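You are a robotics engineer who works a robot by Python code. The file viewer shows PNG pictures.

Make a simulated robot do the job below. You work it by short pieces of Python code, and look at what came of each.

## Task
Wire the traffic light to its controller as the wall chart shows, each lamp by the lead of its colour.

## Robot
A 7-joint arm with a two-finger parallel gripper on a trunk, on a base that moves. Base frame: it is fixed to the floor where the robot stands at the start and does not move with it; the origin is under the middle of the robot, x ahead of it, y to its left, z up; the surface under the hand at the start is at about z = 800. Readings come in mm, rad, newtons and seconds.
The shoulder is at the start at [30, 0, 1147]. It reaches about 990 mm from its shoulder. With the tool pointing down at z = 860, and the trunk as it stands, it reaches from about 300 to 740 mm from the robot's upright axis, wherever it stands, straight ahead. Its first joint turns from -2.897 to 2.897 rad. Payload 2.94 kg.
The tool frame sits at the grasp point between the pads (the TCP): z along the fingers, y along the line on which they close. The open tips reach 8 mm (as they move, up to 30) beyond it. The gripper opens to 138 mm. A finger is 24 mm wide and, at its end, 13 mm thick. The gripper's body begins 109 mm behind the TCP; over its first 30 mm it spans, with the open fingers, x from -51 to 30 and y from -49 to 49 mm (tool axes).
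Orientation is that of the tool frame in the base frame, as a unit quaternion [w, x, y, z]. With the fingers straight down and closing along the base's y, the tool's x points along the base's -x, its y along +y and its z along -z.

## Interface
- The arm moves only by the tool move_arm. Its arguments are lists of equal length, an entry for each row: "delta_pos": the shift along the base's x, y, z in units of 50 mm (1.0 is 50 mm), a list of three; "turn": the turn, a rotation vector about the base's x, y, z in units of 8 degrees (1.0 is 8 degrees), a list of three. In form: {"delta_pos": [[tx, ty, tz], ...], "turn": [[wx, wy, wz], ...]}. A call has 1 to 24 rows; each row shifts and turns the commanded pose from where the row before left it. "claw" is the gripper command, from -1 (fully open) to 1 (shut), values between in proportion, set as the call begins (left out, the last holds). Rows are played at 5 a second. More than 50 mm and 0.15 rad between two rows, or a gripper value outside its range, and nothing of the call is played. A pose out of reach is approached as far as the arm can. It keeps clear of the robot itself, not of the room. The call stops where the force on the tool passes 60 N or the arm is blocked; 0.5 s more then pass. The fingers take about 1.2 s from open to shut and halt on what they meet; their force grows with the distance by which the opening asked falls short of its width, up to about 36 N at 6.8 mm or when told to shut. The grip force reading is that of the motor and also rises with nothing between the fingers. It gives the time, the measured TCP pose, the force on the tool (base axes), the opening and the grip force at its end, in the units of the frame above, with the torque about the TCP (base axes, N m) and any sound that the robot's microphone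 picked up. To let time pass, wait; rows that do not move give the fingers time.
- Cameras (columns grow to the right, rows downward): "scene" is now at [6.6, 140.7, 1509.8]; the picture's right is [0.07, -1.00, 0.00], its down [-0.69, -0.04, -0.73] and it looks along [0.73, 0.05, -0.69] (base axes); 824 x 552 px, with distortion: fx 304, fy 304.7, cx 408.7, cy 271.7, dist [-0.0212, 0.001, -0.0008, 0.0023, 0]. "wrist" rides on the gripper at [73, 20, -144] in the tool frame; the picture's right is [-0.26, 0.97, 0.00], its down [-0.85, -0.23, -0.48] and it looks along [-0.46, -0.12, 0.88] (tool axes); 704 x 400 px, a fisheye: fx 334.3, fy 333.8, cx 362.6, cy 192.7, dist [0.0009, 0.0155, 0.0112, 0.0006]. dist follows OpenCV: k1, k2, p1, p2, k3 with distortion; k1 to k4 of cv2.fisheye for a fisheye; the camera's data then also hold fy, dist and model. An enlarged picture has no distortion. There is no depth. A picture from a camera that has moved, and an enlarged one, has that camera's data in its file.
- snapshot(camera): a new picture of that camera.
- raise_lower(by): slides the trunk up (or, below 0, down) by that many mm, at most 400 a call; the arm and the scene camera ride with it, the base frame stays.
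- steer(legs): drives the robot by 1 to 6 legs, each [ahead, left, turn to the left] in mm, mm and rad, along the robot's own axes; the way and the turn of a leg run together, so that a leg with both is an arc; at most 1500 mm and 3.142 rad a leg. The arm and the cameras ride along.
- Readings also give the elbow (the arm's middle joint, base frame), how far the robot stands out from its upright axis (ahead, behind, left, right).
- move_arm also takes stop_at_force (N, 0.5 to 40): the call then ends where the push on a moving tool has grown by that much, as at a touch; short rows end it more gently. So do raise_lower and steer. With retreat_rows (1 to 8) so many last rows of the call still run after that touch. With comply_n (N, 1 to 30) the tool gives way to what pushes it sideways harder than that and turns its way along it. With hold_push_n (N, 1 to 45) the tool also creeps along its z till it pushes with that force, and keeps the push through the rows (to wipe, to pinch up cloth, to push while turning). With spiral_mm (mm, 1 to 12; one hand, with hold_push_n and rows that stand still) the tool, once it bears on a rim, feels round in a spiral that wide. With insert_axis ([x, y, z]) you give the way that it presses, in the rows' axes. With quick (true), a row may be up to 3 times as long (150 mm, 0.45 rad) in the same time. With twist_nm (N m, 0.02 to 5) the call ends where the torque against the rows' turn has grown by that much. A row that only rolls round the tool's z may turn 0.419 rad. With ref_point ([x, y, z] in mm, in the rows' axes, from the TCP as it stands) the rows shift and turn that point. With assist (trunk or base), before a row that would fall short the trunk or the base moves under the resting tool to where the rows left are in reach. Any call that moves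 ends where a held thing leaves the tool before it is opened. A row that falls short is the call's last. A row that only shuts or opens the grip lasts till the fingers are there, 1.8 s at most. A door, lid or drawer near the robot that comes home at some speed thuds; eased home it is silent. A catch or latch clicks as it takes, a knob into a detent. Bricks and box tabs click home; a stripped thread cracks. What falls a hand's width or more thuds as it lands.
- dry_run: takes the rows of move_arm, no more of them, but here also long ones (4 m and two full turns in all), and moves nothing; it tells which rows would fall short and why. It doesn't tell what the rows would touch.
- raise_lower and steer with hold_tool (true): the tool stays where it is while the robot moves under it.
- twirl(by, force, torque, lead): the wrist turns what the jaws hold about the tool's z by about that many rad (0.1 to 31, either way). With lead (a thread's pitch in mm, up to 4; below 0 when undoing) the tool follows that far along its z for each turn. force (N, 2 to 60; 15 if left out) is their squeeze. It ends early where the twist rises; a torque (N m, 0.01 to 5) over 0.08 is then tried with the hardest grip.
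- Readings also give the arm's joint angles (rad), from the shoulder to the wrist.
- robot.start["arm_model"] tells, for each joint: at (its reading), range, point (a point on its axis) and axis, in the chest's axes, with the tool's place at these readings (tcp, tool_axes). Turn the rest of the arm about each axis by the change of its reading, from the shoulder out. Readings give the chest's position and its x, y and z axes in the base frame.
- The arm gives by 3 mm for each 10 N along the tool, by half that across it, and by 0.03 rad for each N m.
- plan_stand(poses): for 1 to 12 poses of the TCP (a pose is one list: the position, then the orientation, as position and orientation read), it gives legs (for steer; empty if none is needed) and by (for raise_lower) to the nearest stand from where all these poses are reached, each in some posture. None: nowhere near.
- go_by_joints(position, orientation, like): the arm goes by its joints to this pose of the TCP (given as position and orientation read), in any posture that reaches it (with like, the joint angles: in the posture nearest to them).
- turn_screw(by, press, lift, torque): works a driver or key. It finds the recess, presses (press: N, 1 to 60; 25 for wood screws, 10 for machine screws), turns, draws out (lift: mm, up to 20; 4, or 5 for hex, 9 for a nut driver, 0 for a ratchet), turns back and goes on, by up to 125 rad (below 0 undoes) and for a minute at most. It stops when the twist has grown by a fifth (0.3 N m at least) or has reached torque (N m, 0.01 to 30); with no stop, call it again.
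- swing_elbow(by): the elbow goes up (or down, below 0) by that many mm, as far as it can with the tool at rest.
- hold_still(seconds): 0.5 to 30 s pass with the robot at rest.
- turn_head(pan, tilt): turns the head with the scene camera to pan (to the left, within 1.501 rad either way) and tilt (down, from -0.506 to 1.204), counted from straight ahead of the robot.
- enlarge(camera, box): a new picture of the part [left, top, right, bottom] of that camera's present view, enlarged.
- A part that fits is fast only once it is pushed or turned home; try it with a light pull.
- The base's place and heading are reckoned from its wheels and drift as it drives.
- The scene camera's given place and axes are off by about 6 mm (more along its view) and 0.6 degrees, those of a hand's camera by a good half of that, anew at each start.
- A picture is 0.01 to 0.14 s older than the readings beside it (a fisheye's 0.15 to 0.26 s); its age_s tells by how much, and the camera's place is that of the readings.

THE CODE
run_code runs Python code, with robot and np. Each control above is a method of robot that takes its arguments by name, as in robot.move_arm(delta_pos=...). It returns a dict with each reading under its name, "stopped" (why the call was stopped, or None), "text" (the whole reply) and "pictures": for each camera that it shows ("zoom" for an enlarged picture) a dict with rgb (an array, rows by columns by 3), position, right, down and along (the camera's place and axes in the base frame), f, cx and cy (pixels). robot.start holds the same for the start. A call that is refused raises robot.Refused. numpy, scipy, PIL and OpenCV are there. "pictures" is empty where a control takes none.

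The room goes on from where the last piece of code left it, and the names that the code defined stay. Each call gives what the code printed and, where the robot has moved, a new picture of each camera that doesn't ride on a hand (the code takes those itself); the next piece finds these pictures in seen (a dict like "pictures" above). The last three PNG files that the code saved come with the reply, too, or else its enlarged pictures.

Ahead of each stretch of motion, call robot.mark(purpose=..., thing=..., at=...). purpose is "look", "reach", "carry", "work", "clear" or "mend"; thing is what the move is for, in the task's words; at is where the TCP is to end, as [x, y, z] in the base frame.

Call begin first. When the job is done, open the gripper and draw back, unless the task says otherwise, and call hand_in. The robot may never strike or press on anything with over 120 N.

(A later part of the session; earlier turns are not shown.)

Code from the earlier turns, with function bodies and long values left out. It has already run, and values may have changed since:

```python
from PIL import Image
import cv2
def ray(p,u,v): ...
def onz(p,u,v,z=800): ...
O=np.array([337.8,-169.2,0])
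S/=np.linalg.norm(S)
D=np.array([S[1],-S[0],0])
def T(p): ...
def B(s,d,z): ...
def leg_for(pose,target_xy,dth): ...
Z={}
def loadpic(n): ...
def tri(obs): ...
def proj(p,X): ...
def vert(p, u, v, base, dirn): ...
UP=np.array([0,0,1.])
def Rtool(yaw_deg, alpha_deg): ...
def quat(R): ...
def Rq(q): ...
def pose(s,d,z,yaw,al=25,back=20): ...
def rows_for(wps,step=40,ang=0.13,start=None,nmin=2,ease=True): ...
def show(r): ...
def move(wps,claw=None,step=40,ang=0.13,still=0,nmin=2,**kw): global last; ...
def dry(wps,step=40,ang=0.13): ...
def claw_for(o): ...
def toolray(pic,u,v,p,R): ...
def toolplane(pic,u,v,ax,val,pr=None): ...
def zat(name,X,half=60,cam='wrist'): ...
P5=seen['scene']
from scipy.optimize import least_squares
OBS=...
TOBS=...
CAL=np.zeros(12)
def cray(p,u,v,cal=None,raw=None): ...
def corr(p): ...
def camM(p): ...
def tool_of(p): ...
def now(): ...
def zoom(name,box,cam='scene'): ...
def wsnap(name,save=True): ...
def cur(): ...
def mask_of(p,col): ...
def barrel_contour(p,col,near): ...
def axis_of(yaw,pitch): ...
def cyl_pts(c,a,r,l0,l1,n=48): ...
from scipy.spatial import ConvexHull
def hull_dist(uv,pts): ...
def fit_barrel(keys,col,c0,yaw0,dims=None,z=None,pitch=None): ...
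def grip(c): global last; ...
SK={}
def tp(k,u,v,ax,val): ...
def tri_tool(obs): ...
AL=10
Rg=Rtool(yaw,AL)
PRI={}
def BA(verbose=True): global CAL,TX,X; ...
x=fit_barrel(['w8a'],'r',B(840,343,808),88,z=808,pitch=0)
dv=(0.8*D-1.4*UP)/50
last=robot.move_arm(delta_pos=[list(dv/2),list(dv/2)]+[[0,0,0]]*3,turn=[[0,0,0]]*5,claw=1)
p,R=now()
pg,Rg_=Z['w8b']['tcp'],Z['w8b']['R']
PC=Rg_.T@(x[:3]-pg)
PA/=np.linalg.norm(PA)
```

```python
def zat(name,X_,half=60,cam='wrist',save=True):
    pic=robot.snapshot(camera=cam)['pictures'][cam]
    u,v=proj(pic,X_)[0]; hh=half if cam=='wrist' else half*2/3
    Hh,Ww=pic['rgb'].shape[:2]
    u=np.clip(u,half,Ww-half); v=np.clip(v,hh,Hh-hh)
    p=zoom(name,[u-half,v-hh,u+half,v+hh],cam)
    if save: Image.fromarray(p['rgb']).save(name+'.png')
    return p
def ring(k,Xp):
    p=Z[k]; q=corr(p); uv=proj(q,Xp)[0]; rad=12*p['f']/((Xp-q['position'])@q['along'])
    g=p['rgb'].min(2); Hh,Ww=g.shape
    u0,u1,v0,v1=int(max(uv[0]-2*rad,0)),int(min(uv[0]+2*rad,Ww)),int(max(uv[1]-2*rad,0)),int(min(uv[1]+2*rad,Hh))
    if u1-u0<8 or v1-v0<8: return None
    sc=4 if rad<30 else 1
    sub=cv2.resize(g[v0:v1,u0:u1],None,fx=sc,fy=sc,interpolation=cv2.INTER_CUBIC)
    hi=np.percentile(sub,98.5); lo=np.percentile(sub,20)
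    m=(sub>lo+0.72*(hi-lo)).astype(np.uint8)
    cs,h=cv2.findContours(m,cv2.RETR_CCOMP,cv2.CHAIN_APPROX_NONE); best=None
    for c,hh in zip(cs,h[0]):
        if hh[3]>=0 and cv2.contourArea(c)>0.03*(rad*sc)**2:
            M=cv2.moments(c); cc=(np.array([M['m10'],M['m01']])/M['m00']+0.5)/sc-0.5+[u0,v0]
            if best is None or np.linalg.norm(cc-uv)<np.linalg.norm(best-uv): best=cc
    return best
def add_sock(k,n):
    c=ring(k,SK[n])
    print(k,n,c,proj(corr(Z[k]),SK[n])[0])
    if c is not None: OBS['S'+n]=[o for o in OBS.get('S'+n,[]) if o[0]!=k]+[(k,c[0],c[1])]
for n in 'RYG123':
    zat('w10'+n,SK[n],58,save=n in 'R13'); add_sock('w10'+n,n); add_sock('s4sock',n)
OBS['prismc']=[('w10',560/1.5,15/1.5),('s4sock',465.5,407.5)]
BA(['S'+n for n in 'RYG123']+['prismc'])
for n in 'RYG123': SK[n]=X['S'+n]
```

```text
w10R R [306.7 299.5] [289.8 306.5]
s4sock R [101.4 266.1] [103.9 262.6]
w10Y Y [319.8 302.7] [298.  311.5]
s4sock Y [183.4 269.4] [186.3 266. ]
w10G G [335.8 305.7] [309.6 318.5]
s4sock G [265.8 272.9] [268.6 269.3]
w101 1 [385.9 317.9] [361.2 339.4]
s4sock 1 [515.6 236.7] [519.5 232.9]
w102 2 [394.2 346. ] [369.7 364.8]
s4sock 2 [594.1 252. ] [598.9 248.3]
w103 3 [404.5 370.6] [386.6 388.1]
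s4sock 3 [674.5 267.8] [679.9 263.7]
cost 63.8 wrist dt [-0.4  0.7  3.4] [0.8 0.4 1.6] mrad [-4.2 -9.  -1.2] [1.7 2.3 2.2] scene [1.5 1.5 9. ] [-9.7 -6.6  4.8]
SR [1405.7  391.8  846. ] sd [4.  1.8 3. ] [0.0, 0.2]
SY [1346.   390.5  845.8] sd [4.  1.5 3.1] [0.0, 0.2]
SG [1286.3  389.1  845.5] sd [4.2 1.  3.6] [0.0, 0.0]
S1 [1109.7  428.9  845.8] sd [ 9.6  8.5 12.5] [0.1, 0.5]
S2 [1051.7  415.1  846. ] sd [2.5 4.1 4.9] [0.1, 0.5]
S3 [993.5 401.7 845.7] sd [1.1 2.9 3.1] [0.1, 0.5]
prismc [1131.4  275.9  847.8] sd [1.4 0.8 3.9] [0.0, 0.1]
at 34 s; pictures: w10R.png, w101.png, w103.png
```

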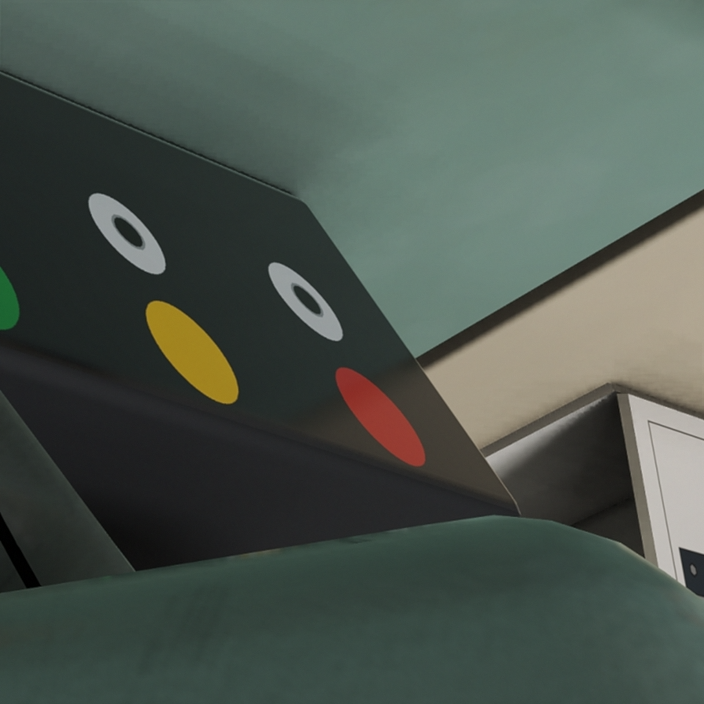

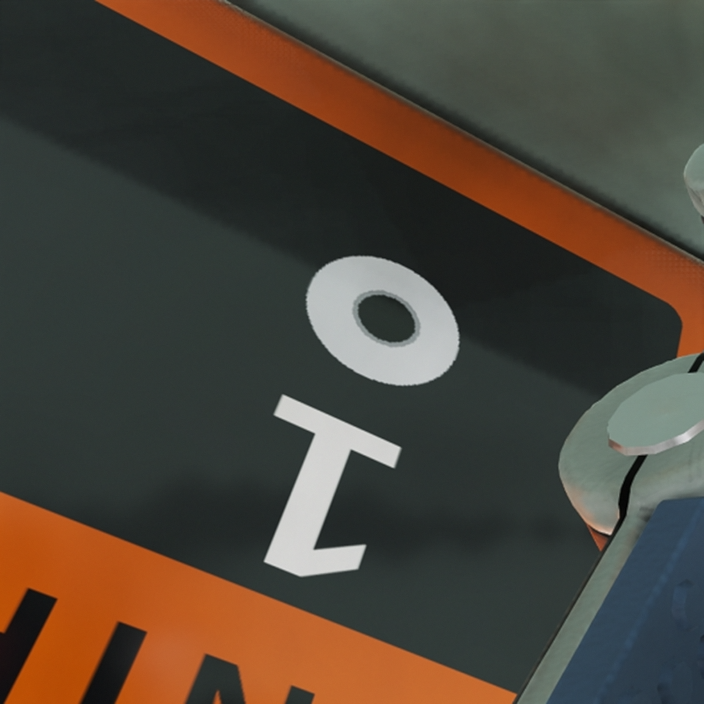

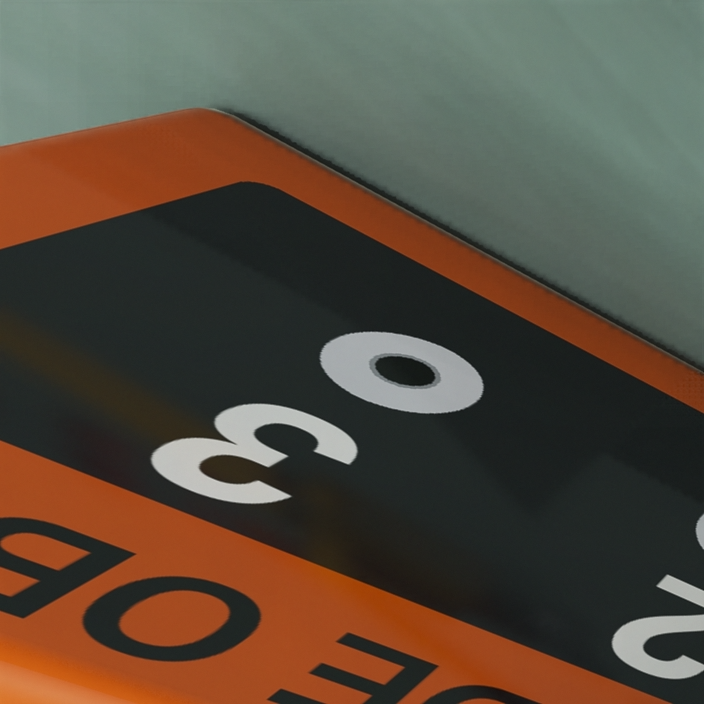

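```python
LT=45.4 # barrel centre to pin tip
YAW=dict(R=-1.3,Y=-1.3,G=-1.3); YAW.update({'1':-13.2,'2':-13.2,'3':-13.2})
def ins_pose(n,gap):
    al=np.degrees(np.arctan2(PA[2],-PA[0])); R=Rtool(YAW[n],al); f=axis_of(np.radians(YAW[n]),0)
    return SK[n]-gap*f-R@(PC+LT*PA),R
pi_,Ri=ins_pose('R',12); print(T(pi_))
wps=[(B(1300,335,872),Rtool(28,AL)),(pi_,Ri)]
dry(wps,step=22,ang=0.1)
```

```text
[1407.1  330.5  868.6]
13 every row is in reach
at 34 s; pictures: scene
```

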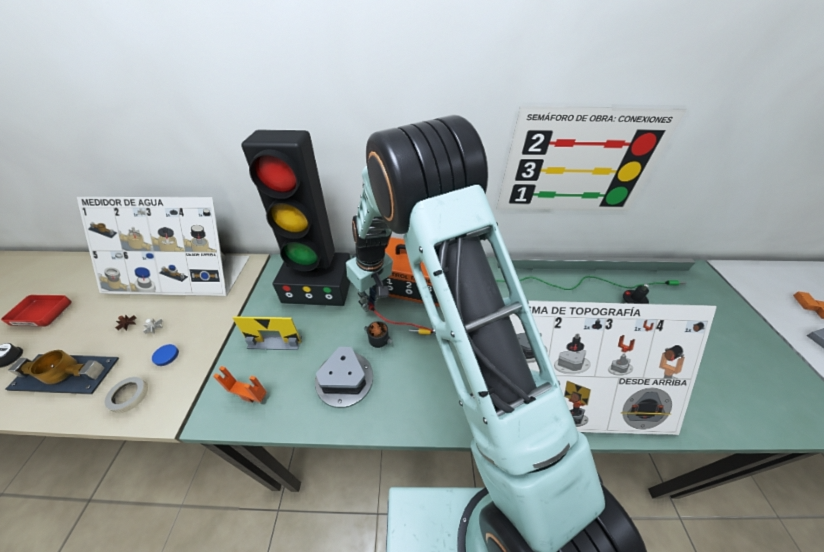

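```python
r=move(wps,step=22,ang=0.1,still=2)
wsnap('w11')
for n in 'GYR': zat('w11'+n,SK[n],58,save=n=='R')
add_sock('w11G','G'); add_sock('w11Y','Y')
p,R=now(); zat('w11p',p+R@PC,70)
```

```text
t 37.6 sdz [1407.4  331.4  869.5] yaw -1.5 al 9.7 roll 0.5 F(s,d,z) [ 0.3 -0.9 -0.5] open 16.2 grip 36.0 stop None
   q [-0.97, 1.206, -0.391, 0.829, 0.278, 1.031, 0.763] elbow [1183.3   34.4 1246.8]
w11G G [371.6 313.1] [368.4 323. ]
w11Y Y None [351.4 333.5]
at 38 s; pictures: scene, w11.png, w11R.png, w11p.png
```

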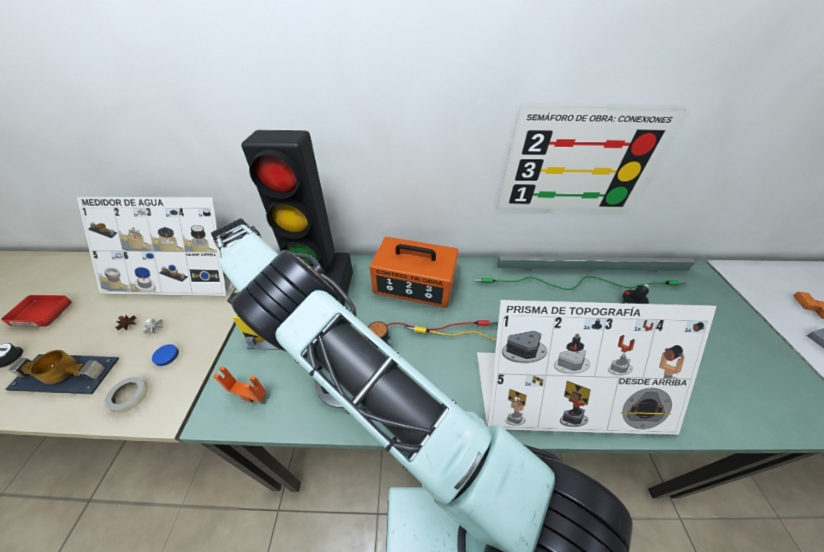

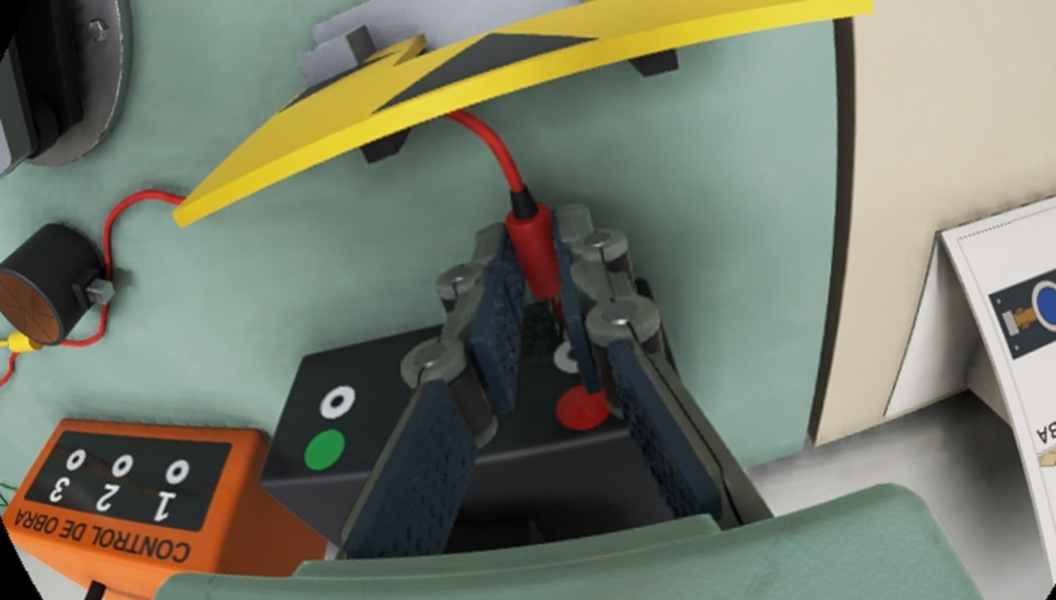

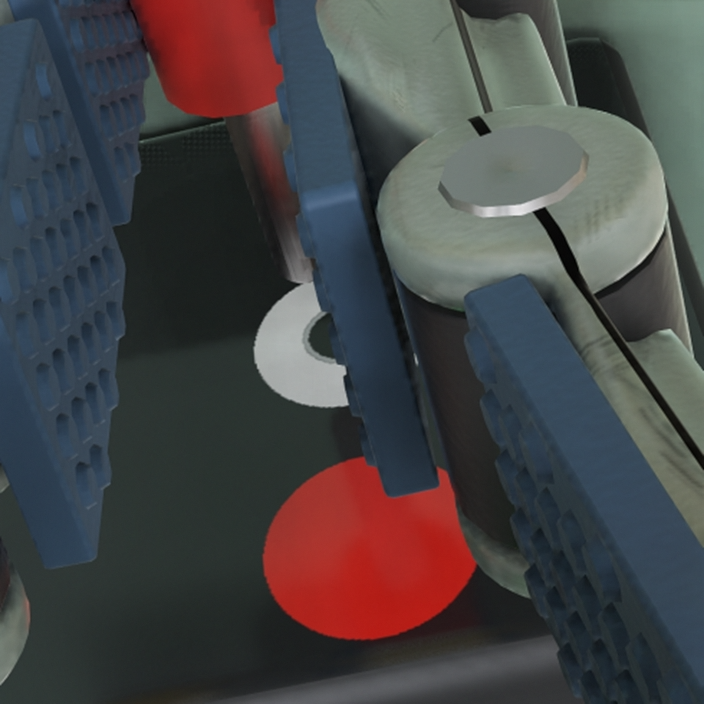

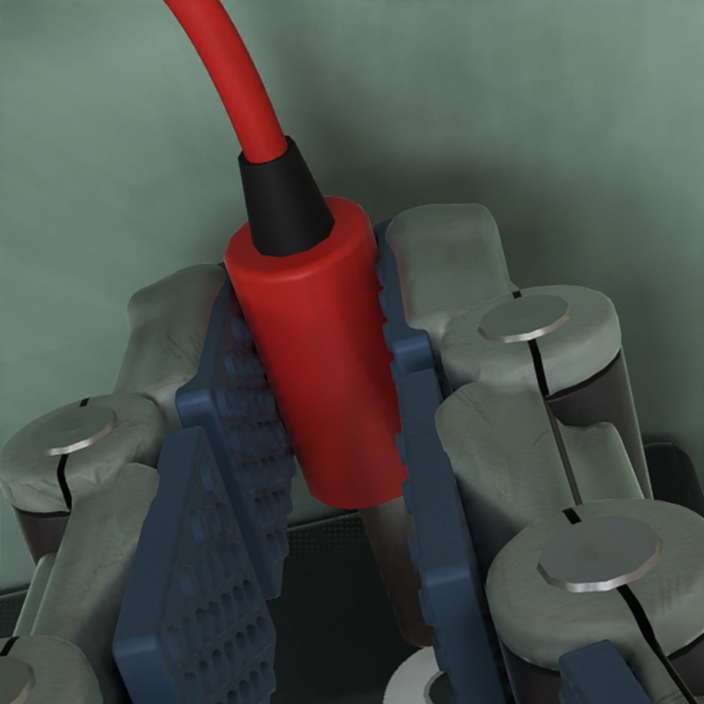

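```python
for n in '123': zat('w11'+n,SK[n],58,save=False); add_sock('w11'+n,n)
BA(['S'+n for n in 'RYG123'])
for n in 'RYG123': SK[n]=X['S'+n]
def face_axes(n):
    f=axis_of(np.radians(YAW[n]),0); return f,np.cross(UP,f)
def rectify(k,n,half=18,res=0.05):
    q=corr(Z[k]); f,l=face_axes(n); t=np.arange(-half,half,res)
    a,b=np.meshgrid(t,t); P=SK[n]-a.reshape(-1,1)*l-b.reshape(-1,1)*UP
    uv=proj(q,P).astype(np.float32).reshape(len(t),len(t),2)
    return cv2.remap(Z[k]['rgb'],uv[...,0],uv[...,1],cv2.INTER_LINEAR),t
def part_ring(k,n,rad=None):
    im,t=rectify(k,n); g=im.min(2).astype(float); c=len(t)//2
    sub=g[c-200:c+200,c-200:c+200]; hi=np.percentile(sub,93); lo=np.percentile(g,15)
    m=(g>lo+0.6*(hi-lo)).astype(np.uint8)
    cs,_=cv2.findContours(m,cv2.RETR_EXTERNAL,cv2.CHAIN_APPROX_NONE); pts=np.vstack([c_[:,0] for c_ in cs if cv2.contourArea(c_)>4000]); pts=t[pts]
    r0=rad or 11.0; best=None
    for cx in np.arange(-4,4.1,0.2):
        for cy in np.arange(-4,4.1,0.2):
            e=np.abs(np.hypot(pts[:,0]-cx,pts[:,1]-cy)-r0); sc=(e<(0.3 if rad else 1.2)).sum()
            if best is None or sc>best[0]: best=(sc,cx,cy,e<(0.5 if rad else 2))
    P_=pts[best[3]]
    s=least_squares(lambda x:np.hypot(P_[:,0]-x[0],P_[:,1]-x[1])-(rad or x[2]),[best[1],best[2]]+([] if rad else [r0]),loss='soft_l1',f_scale=0.1)
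    f,l=face_axes(n); C=SK[n]-s.x[0]*l-s.x[1]*UP
    print('ring',k,n,np.round(s.x,2).tolist(),'n',len(P_),'rms %.2f'%np.sqrt(np.mean(s.fun**2)),T(C)); return C,im
part_ring('w11G','G'); part_ring('w101','1'); part_ring('w10G','G'); C,im=part_ring('w11R','R',11.0)
Image.fromarray(im).save('rect.png')
def overlay(k,n=None,name='ov.png'):
    q=corr(Z[k]); p,R=Z[k]['tcp'],Z[k]['R']; im=Z[k]['rgb'].copy(); c=p+R@PC; a=R@PA
    for P in (cyl_pts(c,a,7.9,-15.8,15.8),cyl_pts(c,a,3.5,16,LT)):
        uv=proj(q,P); cv2.polylines(im,[(uv[ConvexHull(uv).vertices]*16).astype(np.int32)],True,(0,255,255),1,cv2.LINE_AA,4)
        cv2.polylines(im,[(uv[:48]*16).astype(np.int32)],True,(0,255,255),1,cv2.LINE_AA,4)
    if n:
        f,l=face_axes(n)
        for rr in (11,3.6): cv2.polylines(im,[(proj(q,cyl_pts(SK[n],f,rr,0,0)[:48])*16).astype(np.int32)],True,(255,0,255),1,cv2.LINE_AA,4)
    Image.fromarray(im).save(name)
overlay('w11R','R'); overlay('w9a',None,'ov2.png')
```

```text
w111 1 [410.7 291.2] [405.3 303.2]
w112 2 [418.3 292.1] [411.8 304.3]
w113 3 [281.2 103.5] [278.1 110.3]
cost 80.7 wrist dt [0.2 0.4 2.9] [0.7 0.4 1.5] mrad [ -4.4 -10.8  -5.5] [1.6 2.2 1.7] scene [-0.2  1.1  8.7] [-10.1  -7.6   6.9]
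SR [1405.5  390.4  846.9] sd [3.3 1.5 2.6] [0.1, 0.3]
SY [1345.9  389.3  846.7] sd [3.3 1.2 2.7] [0.0, 0.3]
SG [1287.2  388.8  845.2] sd [0.6 0.6 1.6] [0.2, 0.6, 0.2]
S1 [1109.8  430.3  844.2] sd [0.9 0.8 1.7] [0.6, 0.6, 1.4]
S2 [1051.1  417.1  843.9] sd [0.9 1.2 1.9] [0.5, 0.9, 1.9]
S3 [992.7 403.2 844.6] sd [1.  2.  2.4] [0.3, 0.8, 3.0]
ring w11G G [-0.17, 0.02, 10.04] n 1143 rms 0.06 [1287.3  388.8  845.2]
ring w101 1 [0.14, -1.03, 10.05] n 1148 rms 0.04 [1109.7  430.3  845.2]
ring w10G G [0.62, -0.73, 10.04] n 1149 rms 0.07 [1286.5  388.8  845.9]
ring w11R R [-3.07, -0.28] n 467 rms 0.22 [1408.5  390.4  847.2]
at 38 s; pictures: rect.png, ov.png, ov2.png
```

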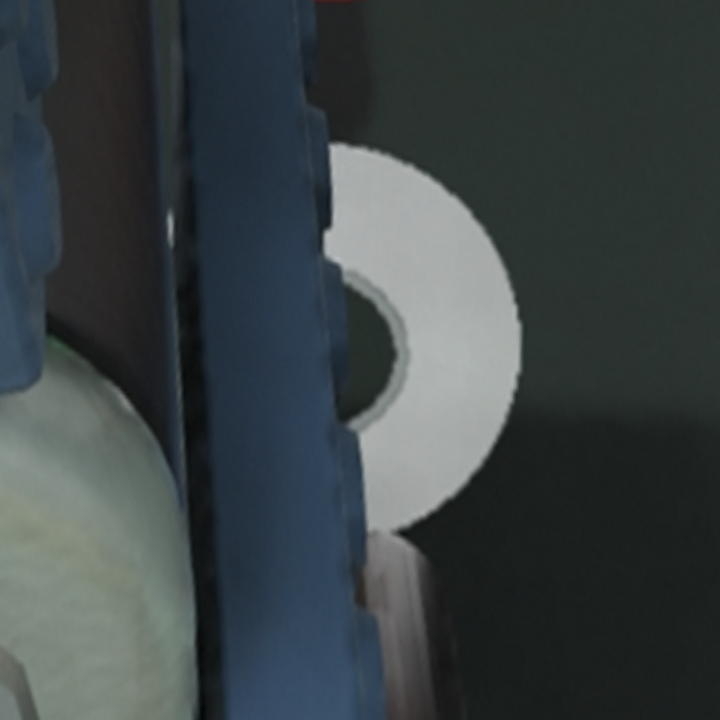

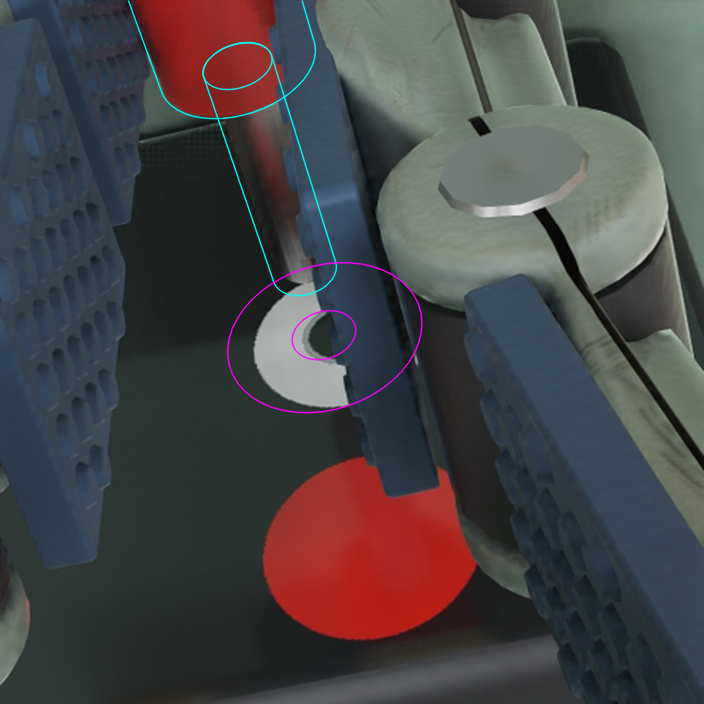

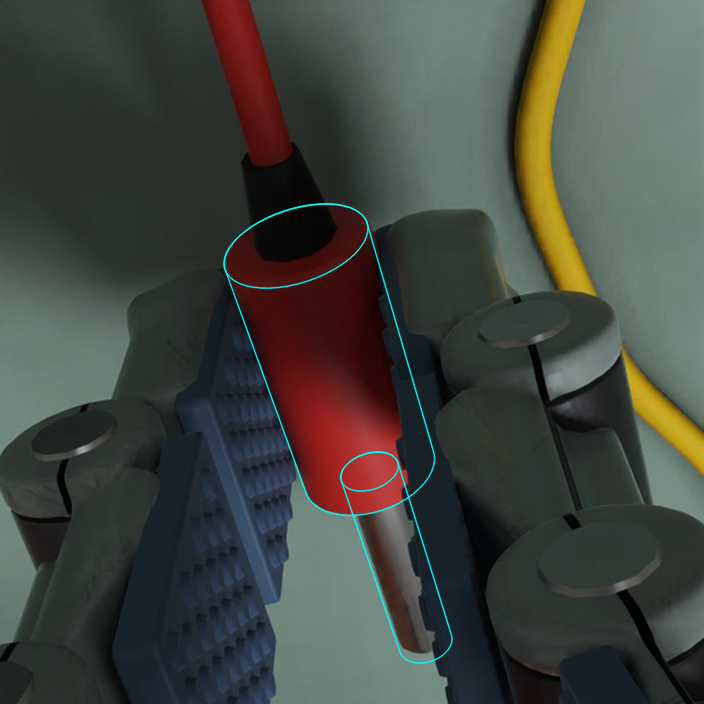

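```python
def add_part(k,n):
    C,_=part_ring(k,n,10.03); uv=proj(corr(Z[k]),C)[0]
    OBS['S'+n]=[o for o in OBS['S'+n] if o[0]!=k]+[(k,uv[0],uv[1])]; return C
add_part('w11R','R')
for n in 'RYG123': PRI['S'+n]=845
BA(['S'+n for n in 'RYG123'])
for n in 'RYG123': SK[n]=X['S'+n]
v=SK['R']-SK['G']; print('yaw TL',-np.degrees(np.arctan2(v@D,v@S))); v=SK['1']-SK['3']; print('yaw C',-np.degrees(np.arctan2(v@D,v@S)))
C,_=part_ring('w11R','R',10.03)
def tipoff(n,C=None):
    p,R=now(); tip=p+R@(PC+LT*PA); f,l=face_axes(n); e=tip-(SK[n] if C is None else C); a=R@PA
    print('tip: left %.2f depth %.2f up %.2f | axis yaw err %.2f pitch %.2f'%(e@l,e@f,e[2],np.degrees(a@l),np.degrees(a[2]))); return e
tipoff('R',C)
SK['R']=C
pi_,Ri=ins_pose('R',2.5)
r=move([(pi_,Ri)],step=5,still=2)
zat('w12R',SK['R'],58,save=False); C,_=part_ring('w12R','R',10.03); tipoff('R',C); overlay('w12R','R')
```

```text
ring w11R R [-2.09, -0.77] n 541 rms 0.12 [1407.6  390.4  847.7]
cost 83.9 wrist dt [0.  0.7 3.2] [0.6 0.3 0.6] mrad [ -3.  -10.7  -4.3] [1.4 1.9 1.5] scene [-0.2  1.2  9.1] [-9.7 -7.9  6.7]
SR [1407.2  392.1  845.4] sd [0.6 0.6 0.6] [0.4, 0.5, 0.4]
SY [1347.4  390.7  845.1] sd [1.5 0.8 0.7] [0.1, 0.4]
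SG [1287.   388.9  845. ] sd [0.6 0.6 0.5] [0.3, 0.2, 0.3]
S1 [1109.9  429.7  844.7] sd [0.7 0.7 0.6] [0.5, 0.8, 1.6]
S2 [1051.4  416.2  844.8] sd [0.7 0.9 0.6] [0.5, 0.9, 2.2]
S3 [993.  402.7 845. ] sd [0.8 1.2 0.7] [0.3, 0.8, 3.1]
yaw TL -1.5080075705563791
yaw C -13.023292724635002
ring w11R R [0.15, -0.51] n 545 rms 0.10 [1407.1  392.1  845.9]
tip: left -1.50 depth -11.57 up 0.72 | axis yaw err -0.17 pitch -0.21
t 38.6 sdz [1410.1  339.2  868.2] yaw -1.5 al 9.6 roll -0.5 F(s,d,z) [ 0.   0.5 -0.3] open 16.2 grip 36.5 stop None
   q [-0.951, 1.255, -0.396, 0.726, 0.269, 1.094, 0.775] elbow [1187.1   39.2 1228.8]
ring w12R R [-0.71, -0.24] n 652 rms 0.16 [1407.8  392.1  846.2]
tip: left 0.07 depth -2.87 up -0.05 | axis yaw err -0.07 pitch -0.21
at 39 s; pictures: scene, ov.png
```

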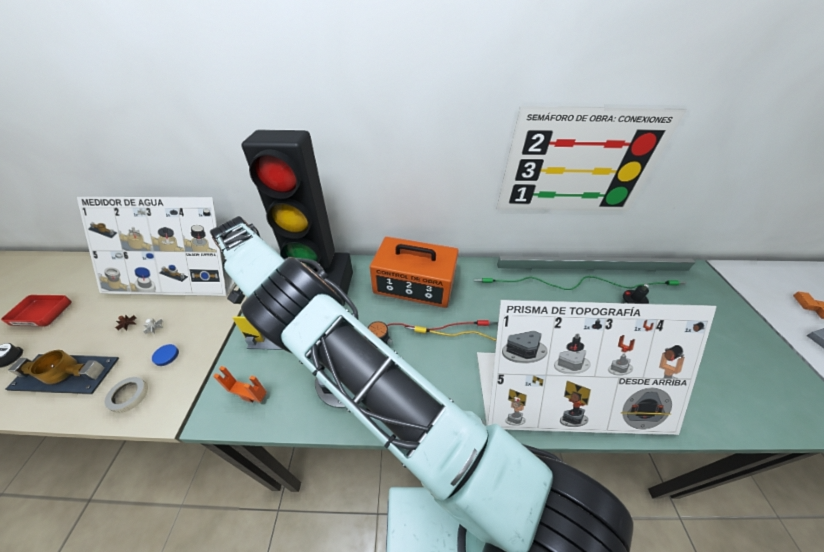

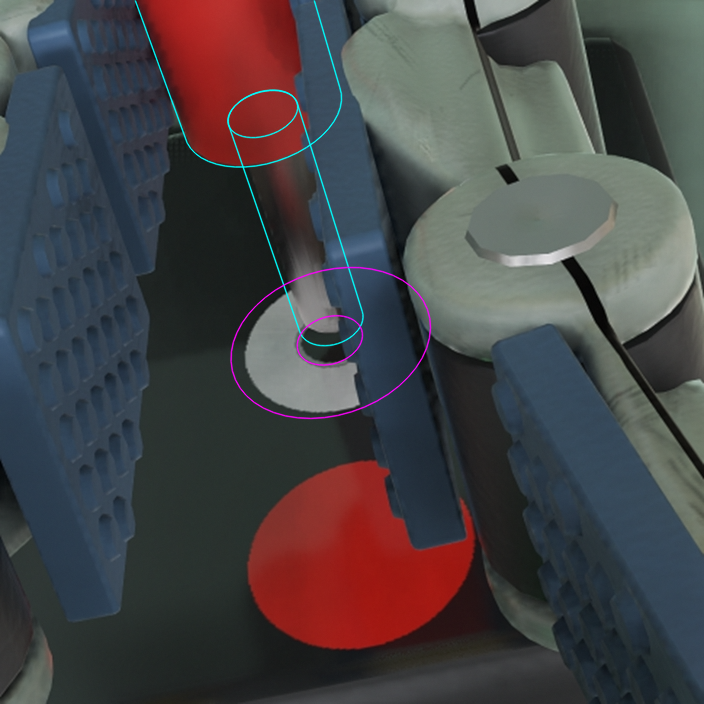

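```python
def push(n,dist,step=2.5,still=0,**kw):
    global last
    f,l=face_axes(n); k=int(np.ceil(abs(dist)/step))
    last=robot.move_arm(delta_pos=[list(f*dist/k/50)]*k+[[0,0,0]]*still,turn=[[0,0,0]]*(k+still),**kw); show(last)
    ex={k_:v for k_,v in last.items() if k_ not in robot.start and k_ not in('taken',)}; print('   ',ex,'torque',last['torque'])
    return last
SK['R']=C
robot.mark(purpose='work',thing='red lead, plug into the red socket of the traffic light',at=list(ins_pose('R',-29)[0]))
r=push('R',32,step=2,stop_at_force=6); tipoff('R')
zat('w13R',SK['R'],70,save=False); overlay('w13R','R')
```

```text
t 41.8 sdz [1408.8  359.9  867.8] yaw -1.5 al 9.4 roll -0.5 F(s,d,z) [ 1.   1.  -0.3] open 16.2 grip 36.3 stop stopped in row 13: the force on the tool changed by as much as was asked; the commanded pose now lies on the row's line, as far along as the tool got
   q [-0.892, 1.339, -0.389, 0.543, 0.269, 1.183, 0.775] elbow [1178.1   61.9 1199.4]
    {"joints allow a turn about the tool's z of": [2.269, -4.014], 'stopped in row 13': "the force on the tool changed by as much as was asked; the commanded pose now lies on the row's line, as far along as the tool got"} torque [0.06, 0.0, 0.04]
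tip: left -0.52 depth 18.57 up -1.11 | axis yaw err -0.11 pitch -0.46
at 42 s; pictures: scene, ov.png
```

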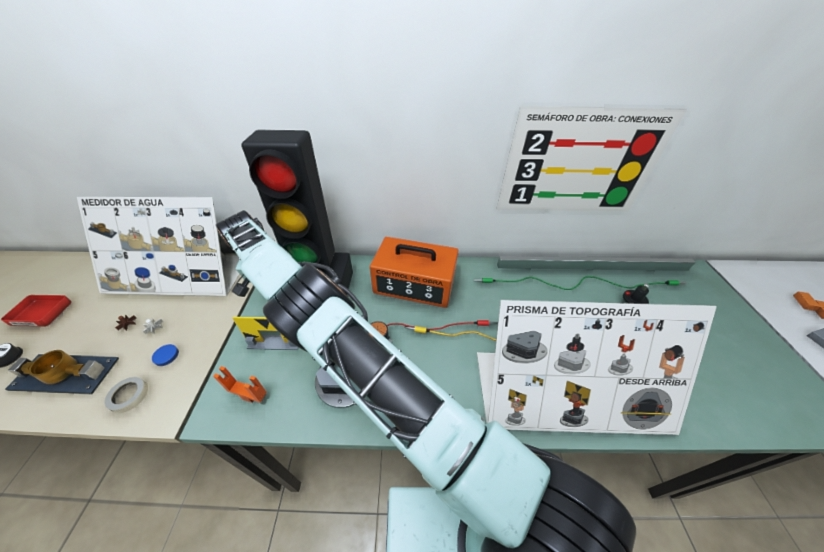

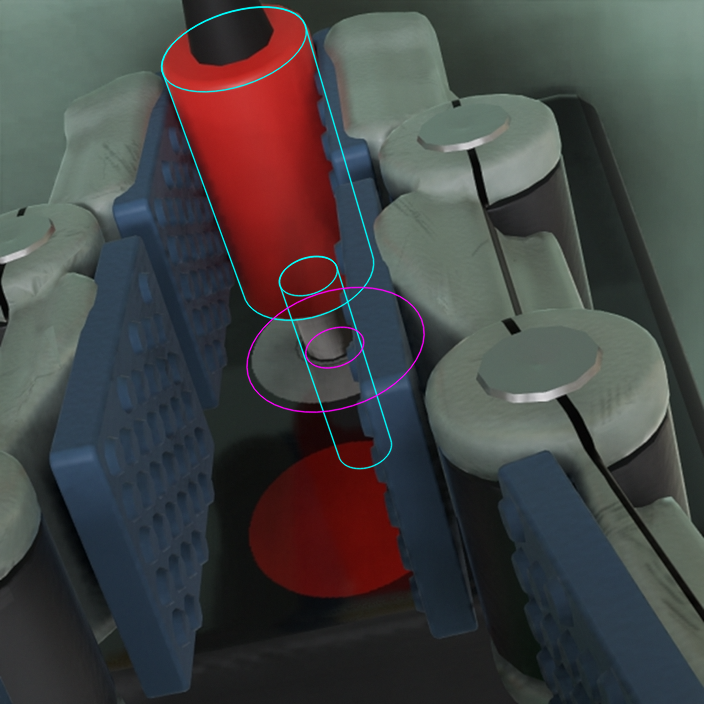

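```python
f,l=face_axes('R')
d_=robot.dry_run(delta_pos=[list(f*16/50)],turn=[[0,0,0]])['text']; print(d_)
if 'every row' in d_:
    r=push('R',15,step=1.5,stop_at_force=18); tipoff('R'); print(r['text'][-400:])
    zat('w14R',SK['R'],70,save=False); overlay('w14R','R'); zat('w14G',SK['G'],58,save=False); part_ring('w14G','G',10.03); wsnap('w14')
```

```text
every row is in reach
t 44.2 sdz [1408.4  370.2  868.8] yaw -1.5 al 9.4 roll -0.5 F(s,d,z) [ 0.1 -9.2  1.2] open 16.2 grip 36.0 stop None
   q [-0.855, 1.405, -0.389, 0.4, 0.267, 1.253, 0.782] elbow [1166.5   73.4 1176.2]
    {"joints allow a turn about the tool's z of": [2.269, -3.84]} torque [0.05, 0.1, -0.02]
tip: left -0.38 depth 28.66 up -0.68 | axis yaw err -0.12 pitch -0.44
, 0.267, 1.253, 0.782]
elbow: [1167.2, 654.4, 1176.2]
joints allow a turn about the tool's z of: [2.269, -3.84]
trunk travel left (down, up): [-368.0, 86.0]
robot x, y, heading: [786.4, 633.1, -0.708]
stands out: [609.0, 283.0, 550.0, 283.0]
chest position: [788.3, 634.7, 1146.9]
chest axes: [[0.7619, -0.6477, 0.0009], [0.6477, 0.7619, 0.0001], [-0.0008, 0.0005, 1.0]]
head pan, tilt: [0.002, 0.78]
ring w14G G [-2.8, -2.89] n 1126 rms 0.16 [1289.8  389.   847.9]
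at 44 s; pictures: scene, ov.png, w14.png
```

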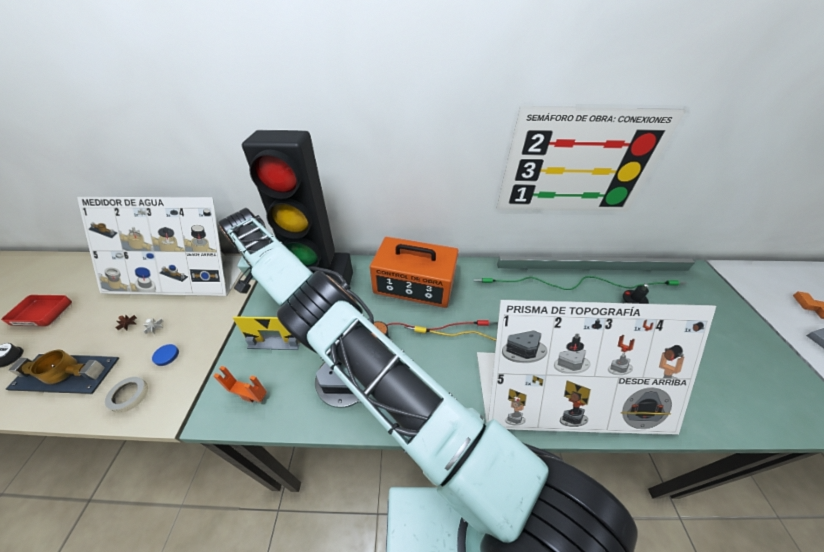

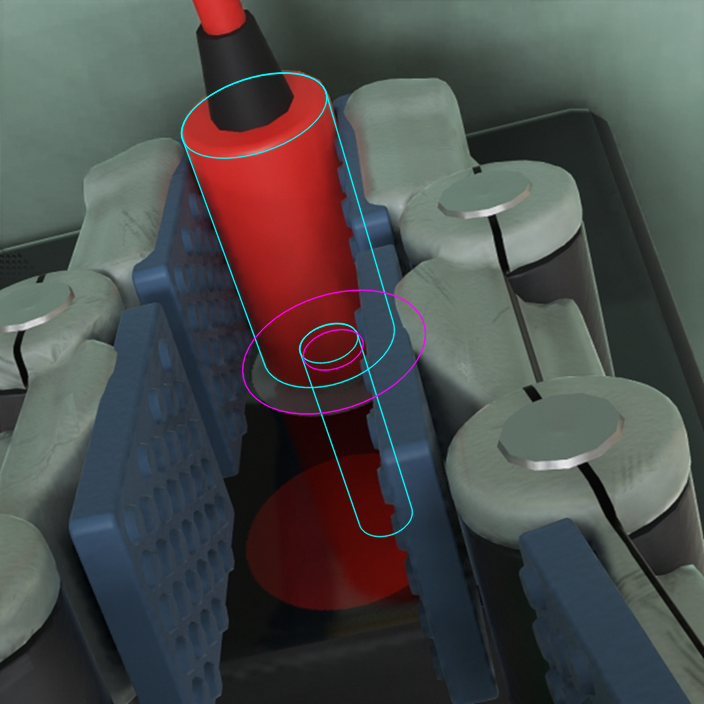

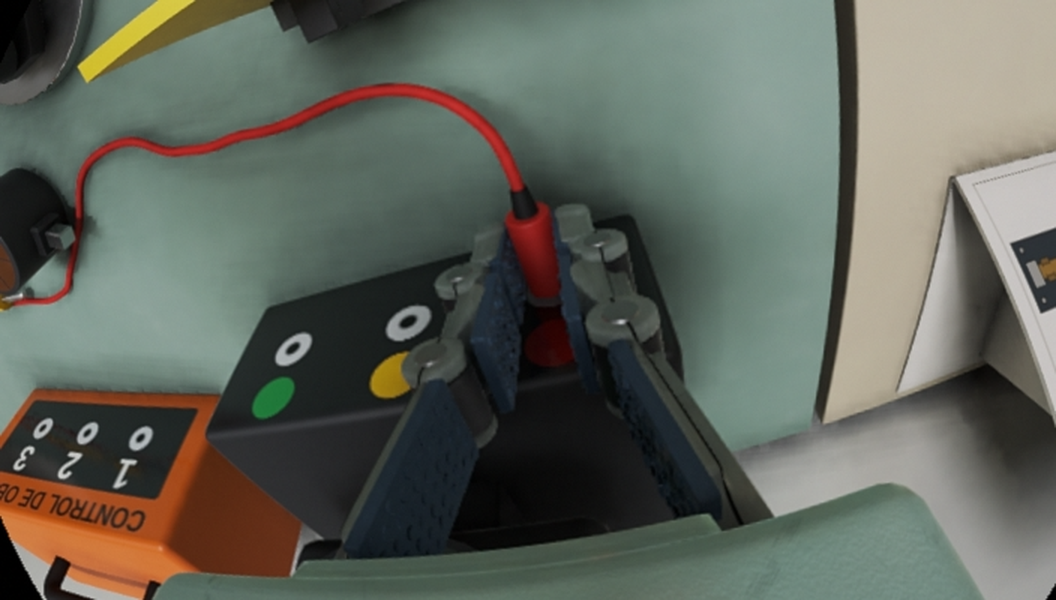

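```python
last=robot.hold_still(seconds=0.5); show(last); print({k_:v for k_,v in last.items() if k_ not in robot.start}); tipoff('R')
for n in 'GY': zat('w15'+n,SK[n],58,save=False); part_ring('w15'+n,n)
zat('w15R',SK['R'],58,save=False); overlay('w15R','R')
Pn=robot.snapshot(camera='scene')['pictures']['scene']
def shift(Pa,Pb,box):
    a=cv2.cvtColor(Pa['rgb'],cv2.COLOR_RGB2GRAY).astype(np.float32)[box[1]:box[3],box[0]:box[2]]; b=cv2.cvtColor(Pb['rgb'],cv2.COLOR_RGB2GRAY).astype(np.float32)[box[1]:box[3],box[0]:box[2]]
    w=np.eye(2,3,dtype=np.float32); cc,w=cv2.findTransformECC(a,b,w,cv2.MOTION_TRANSLATION); return np.round(w[:,2].astype(float),2).tolist()
print('TL head',shift(P5,Pn,(238,122,320,196)),'sign',shift(P5,Pn,(75,192,200,295)),'ctl',shift(P5,Pn,(372,232,462,305)))
```

```text
t 44.7 sdz [1408.4  370.3  868.8] yaw -1.4 al 9.4 roll -0.5 F(s,d,z) [-0.2 -8.7  1.7] open 16.2 grip 35.2 stop None
   q [-0.855, 1.405, -0.389, 0.4, 0.267, 1.253, 0.782] elbow [1166.5   73.4 1176.2]
{'mean force': [-7.36, 5.62, 0.98]}
tip: left -0.41 depth 28.77 up -0.65 | axis yaw err -0.11 pitch -0.43
ring w15G G [-2.11, -2.27, 9.93] n 1134 rms 0.06 [1289.1  389.   847.3]
ring w15Y Y [-0.69, -1.81, 9.97] n 1139 rms 0.04 [1348.1  390.7  846.9]
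TL head [0.13, 0.1] sign [0.22, 0.02] ctl [-0.06, -0.04]
at 45 s; pictures: scene, ov.png
```

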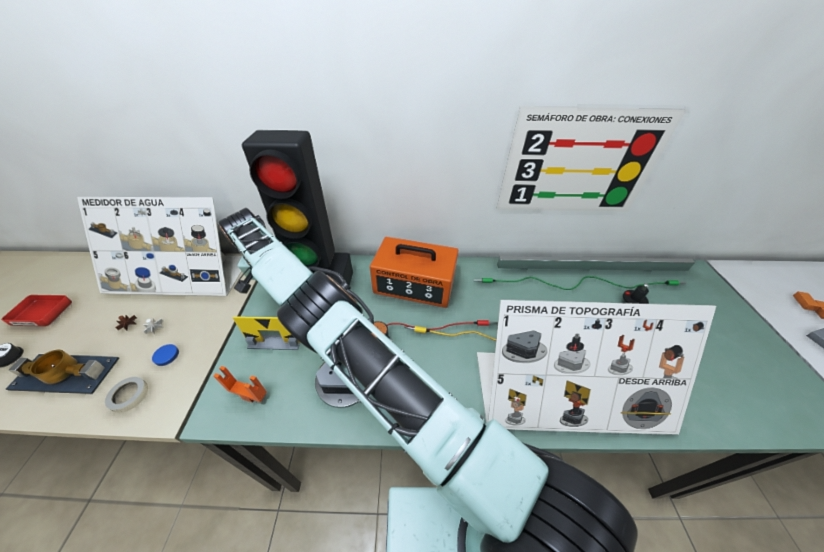

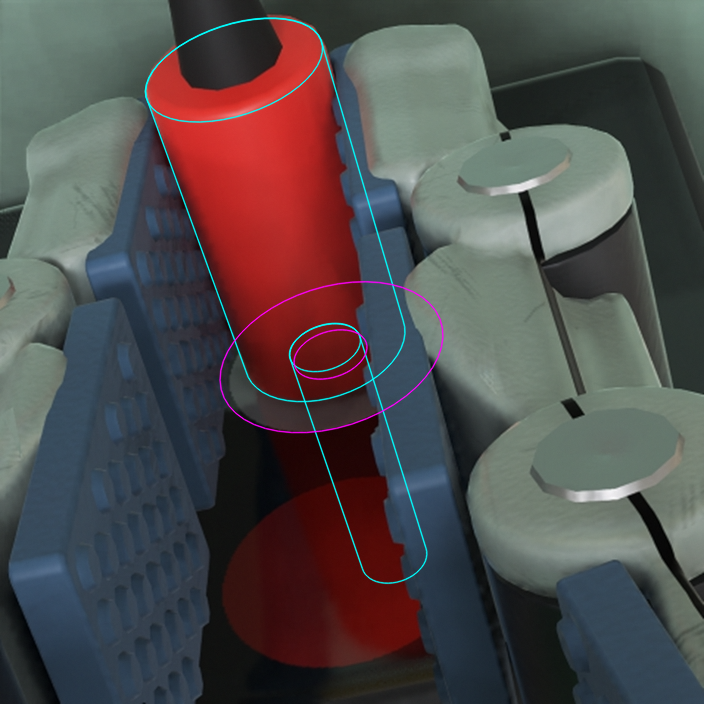

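```python
print(robot.dry_run(delta_pos=[list(f*5/50)],turn=[[0,0,0]])['text'])
r=push('R',5,step=1.25,still=2,stop_at_force=10); tipoff('R')
zat('w16Y',SK['Y'],58,save=False); part_ring('w16Y','Y')
zat('w16R',SK['R'],58,save=False); overlay('w16R','R')
```

```text
every row is in reach
t 46.0 sdz [1408.5  372.5  868.7] yaw -1.5 al 9.3 roll -0.7 F(s,d,z) [ -1.6 -15.5   1.8] open 16.2 grip 35.7 stop None
   q [-0.824, 1.477, -0.384, 0.243, 0.262, 1.335, 0.801] elbow [1162.    84.3 1150.9]
    {'mean force': [-12.35, 8.13, 1.74], "joints allow a turn about the tool's z of": [2.094, -3.84], 'heard': 'snap'} torque [0.06, 0.15, -0.07]
tip: left -0.45 depth 29.46 up -0.88 | axis yaw err -0.09 pitch -0.63
ring w16Y Y [0.34, 0.05, 10.1] n 1153 rms 0.04 [1347.1  390.7  845. ]
at 46 s; pictures: scene, ov.png
```

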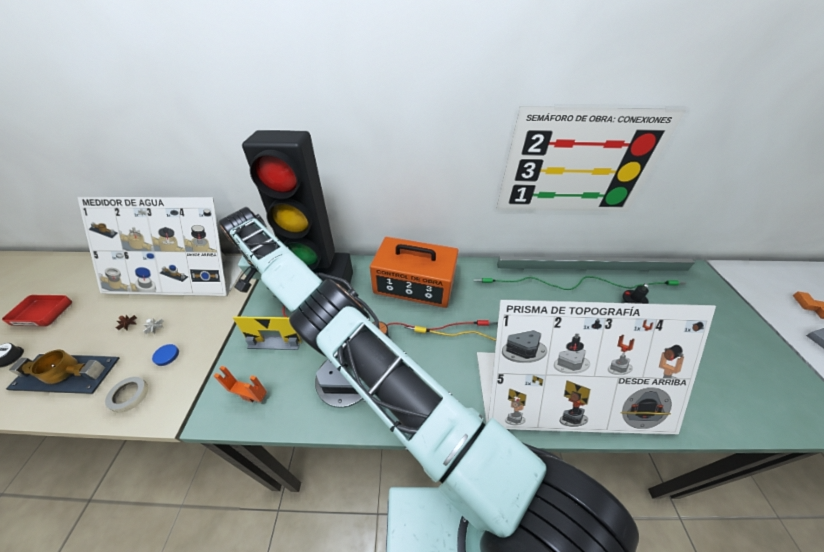

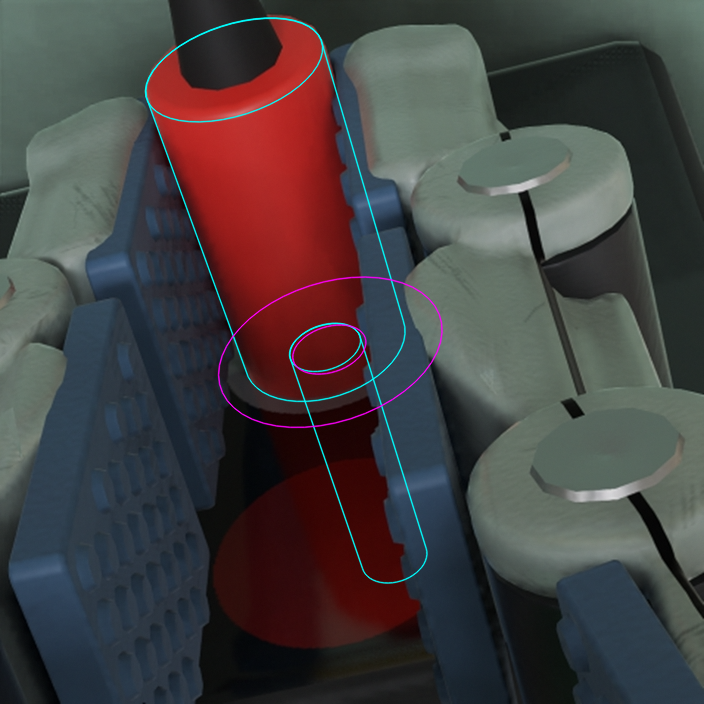

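```python
r=push('R',-9.5,step=2,still=3,stop_at_force=21); tipoff('R')
zat('w17R',SK['R'],58,save=False); overlay('w17R','R')
zoom('s17',[370,270,550,390]); Image.fromarray(Z['s17']['rgb']).save('s17.png')
```

```text
t 47.9 sdz [1408.1  372.2  868.2] yaw -1.3 al 10.0 roll -0.4 F(s,d,z) [ 3.1  2.9 -2.6] open 16.2 grip 36.0 stop None
   q [-0.866, 1.377, -0.384, 0.457, 0.258, 1.215, 0.775] elbow [1171.4   69.8 1184.5]
    {'mean force': [4.24, 0.5, -1.7], "joints allow a turn about the tool's z of": [2.269, -3.84]} torque [0.06, 0.02, 0.08]
tip: left -0.62 depth 29.87 up -0.06 | axis yaw err 0.10 pitch 0.11
at 48 s; pictures: scene, ov.png, s17.png
```

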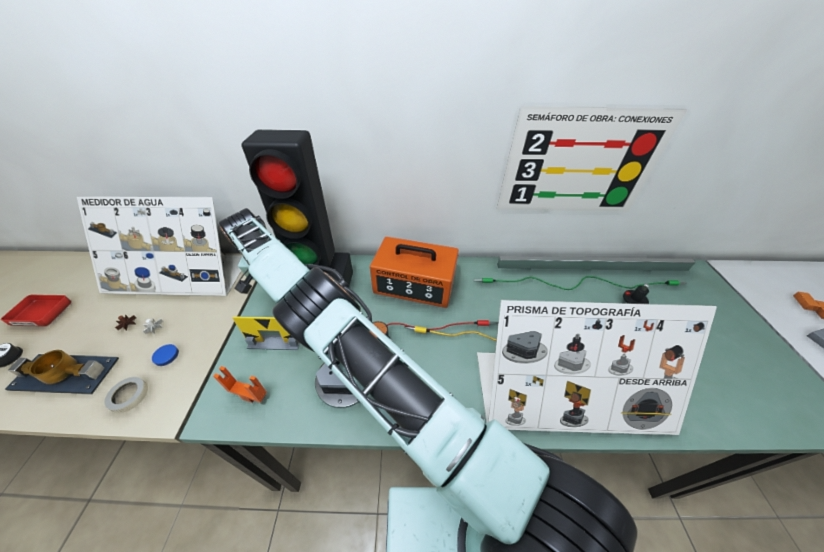

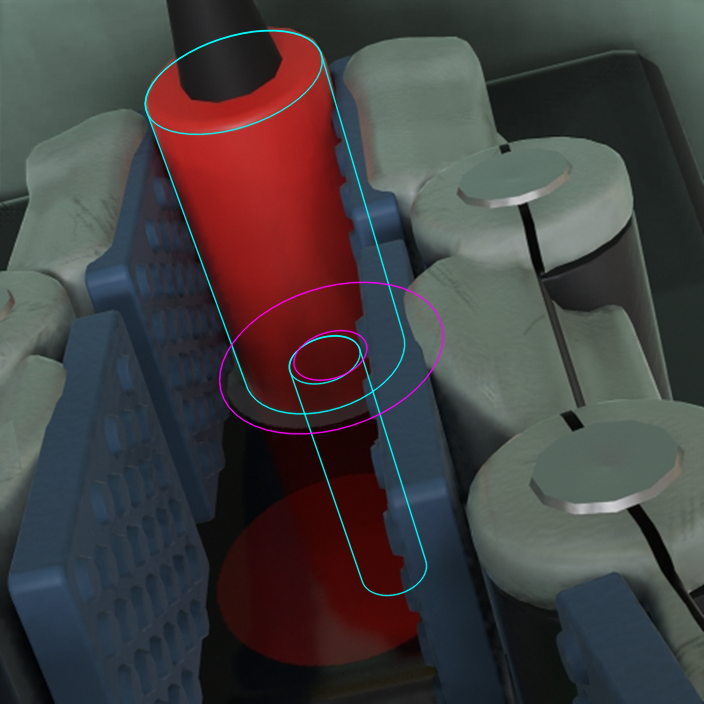

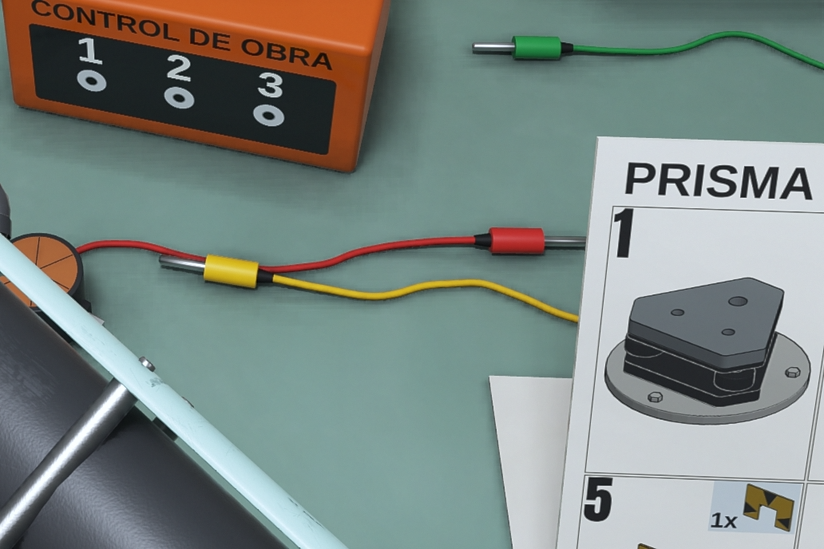

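```python
zoom('s17b',[375,280,512,371]); q=corr(Z['s17b'])
def topview(k,s0,s1,d0,d1,z=802,res=0.4,name='top.png',grid=50):
    q=corr(Z[k]); ss=np.arange(s1,s0,-res); dd=np.arange(d1,d0,-res); a,b=np.meshgrid(ss,dd)
    P=O+a.reshape(-1,1)*S+b.reshape(-1,1)*D+UP*z
    uv=proj(q,P).astype(np.float32).reshape(len(dd),len(ss),2)
    im=cv2.remap(Z[k]['rgb'],uv[...,0],uv[...,1],cv2.INTER_CUBIC)
    for s in range(int(np.ceil(s0/grid))*grid,int(s1),grid):
        x_=int((s1-s)/res); im[::4,x_]=255; cv2.putText(im,str(s),(x_+2,12),0,0.4,(255,255,255),1)
    for d in range(int(np.ceil(d0/grid))*grid,int(d1),grid):
        y_=int((d1-d)/res); im[min(y_,len(dd)-1),::4]=255; cv2.putText(im,str(d),(2,y_-2),0,0.4,(255,255,255),1)
    Image.fromarray(im).save(name)
topview('s17b',791,1150,221,420,res=0.35)
xy_=fit_barrel(['s17b'],'y',B(1008,305,808),85,dims=(7.9,31.7),z=808,pitch=0)
xr_=fit_barrel(['s17b'],'r',B(843,340,808),-90,dims=(7.9,31.7),z=808,pitch=0)
```

```text
barrel ['s17b'] [1016.5  307.4  808. ] yaw,pitch [80.4 -0. ] dims [] rms 0.4
barrel ['s17b'] [837.5 336.3 808. ] yaw,pitch [-89.5   0. ] dims [] rms 0.72
at 48 s; pictures: top.png
```

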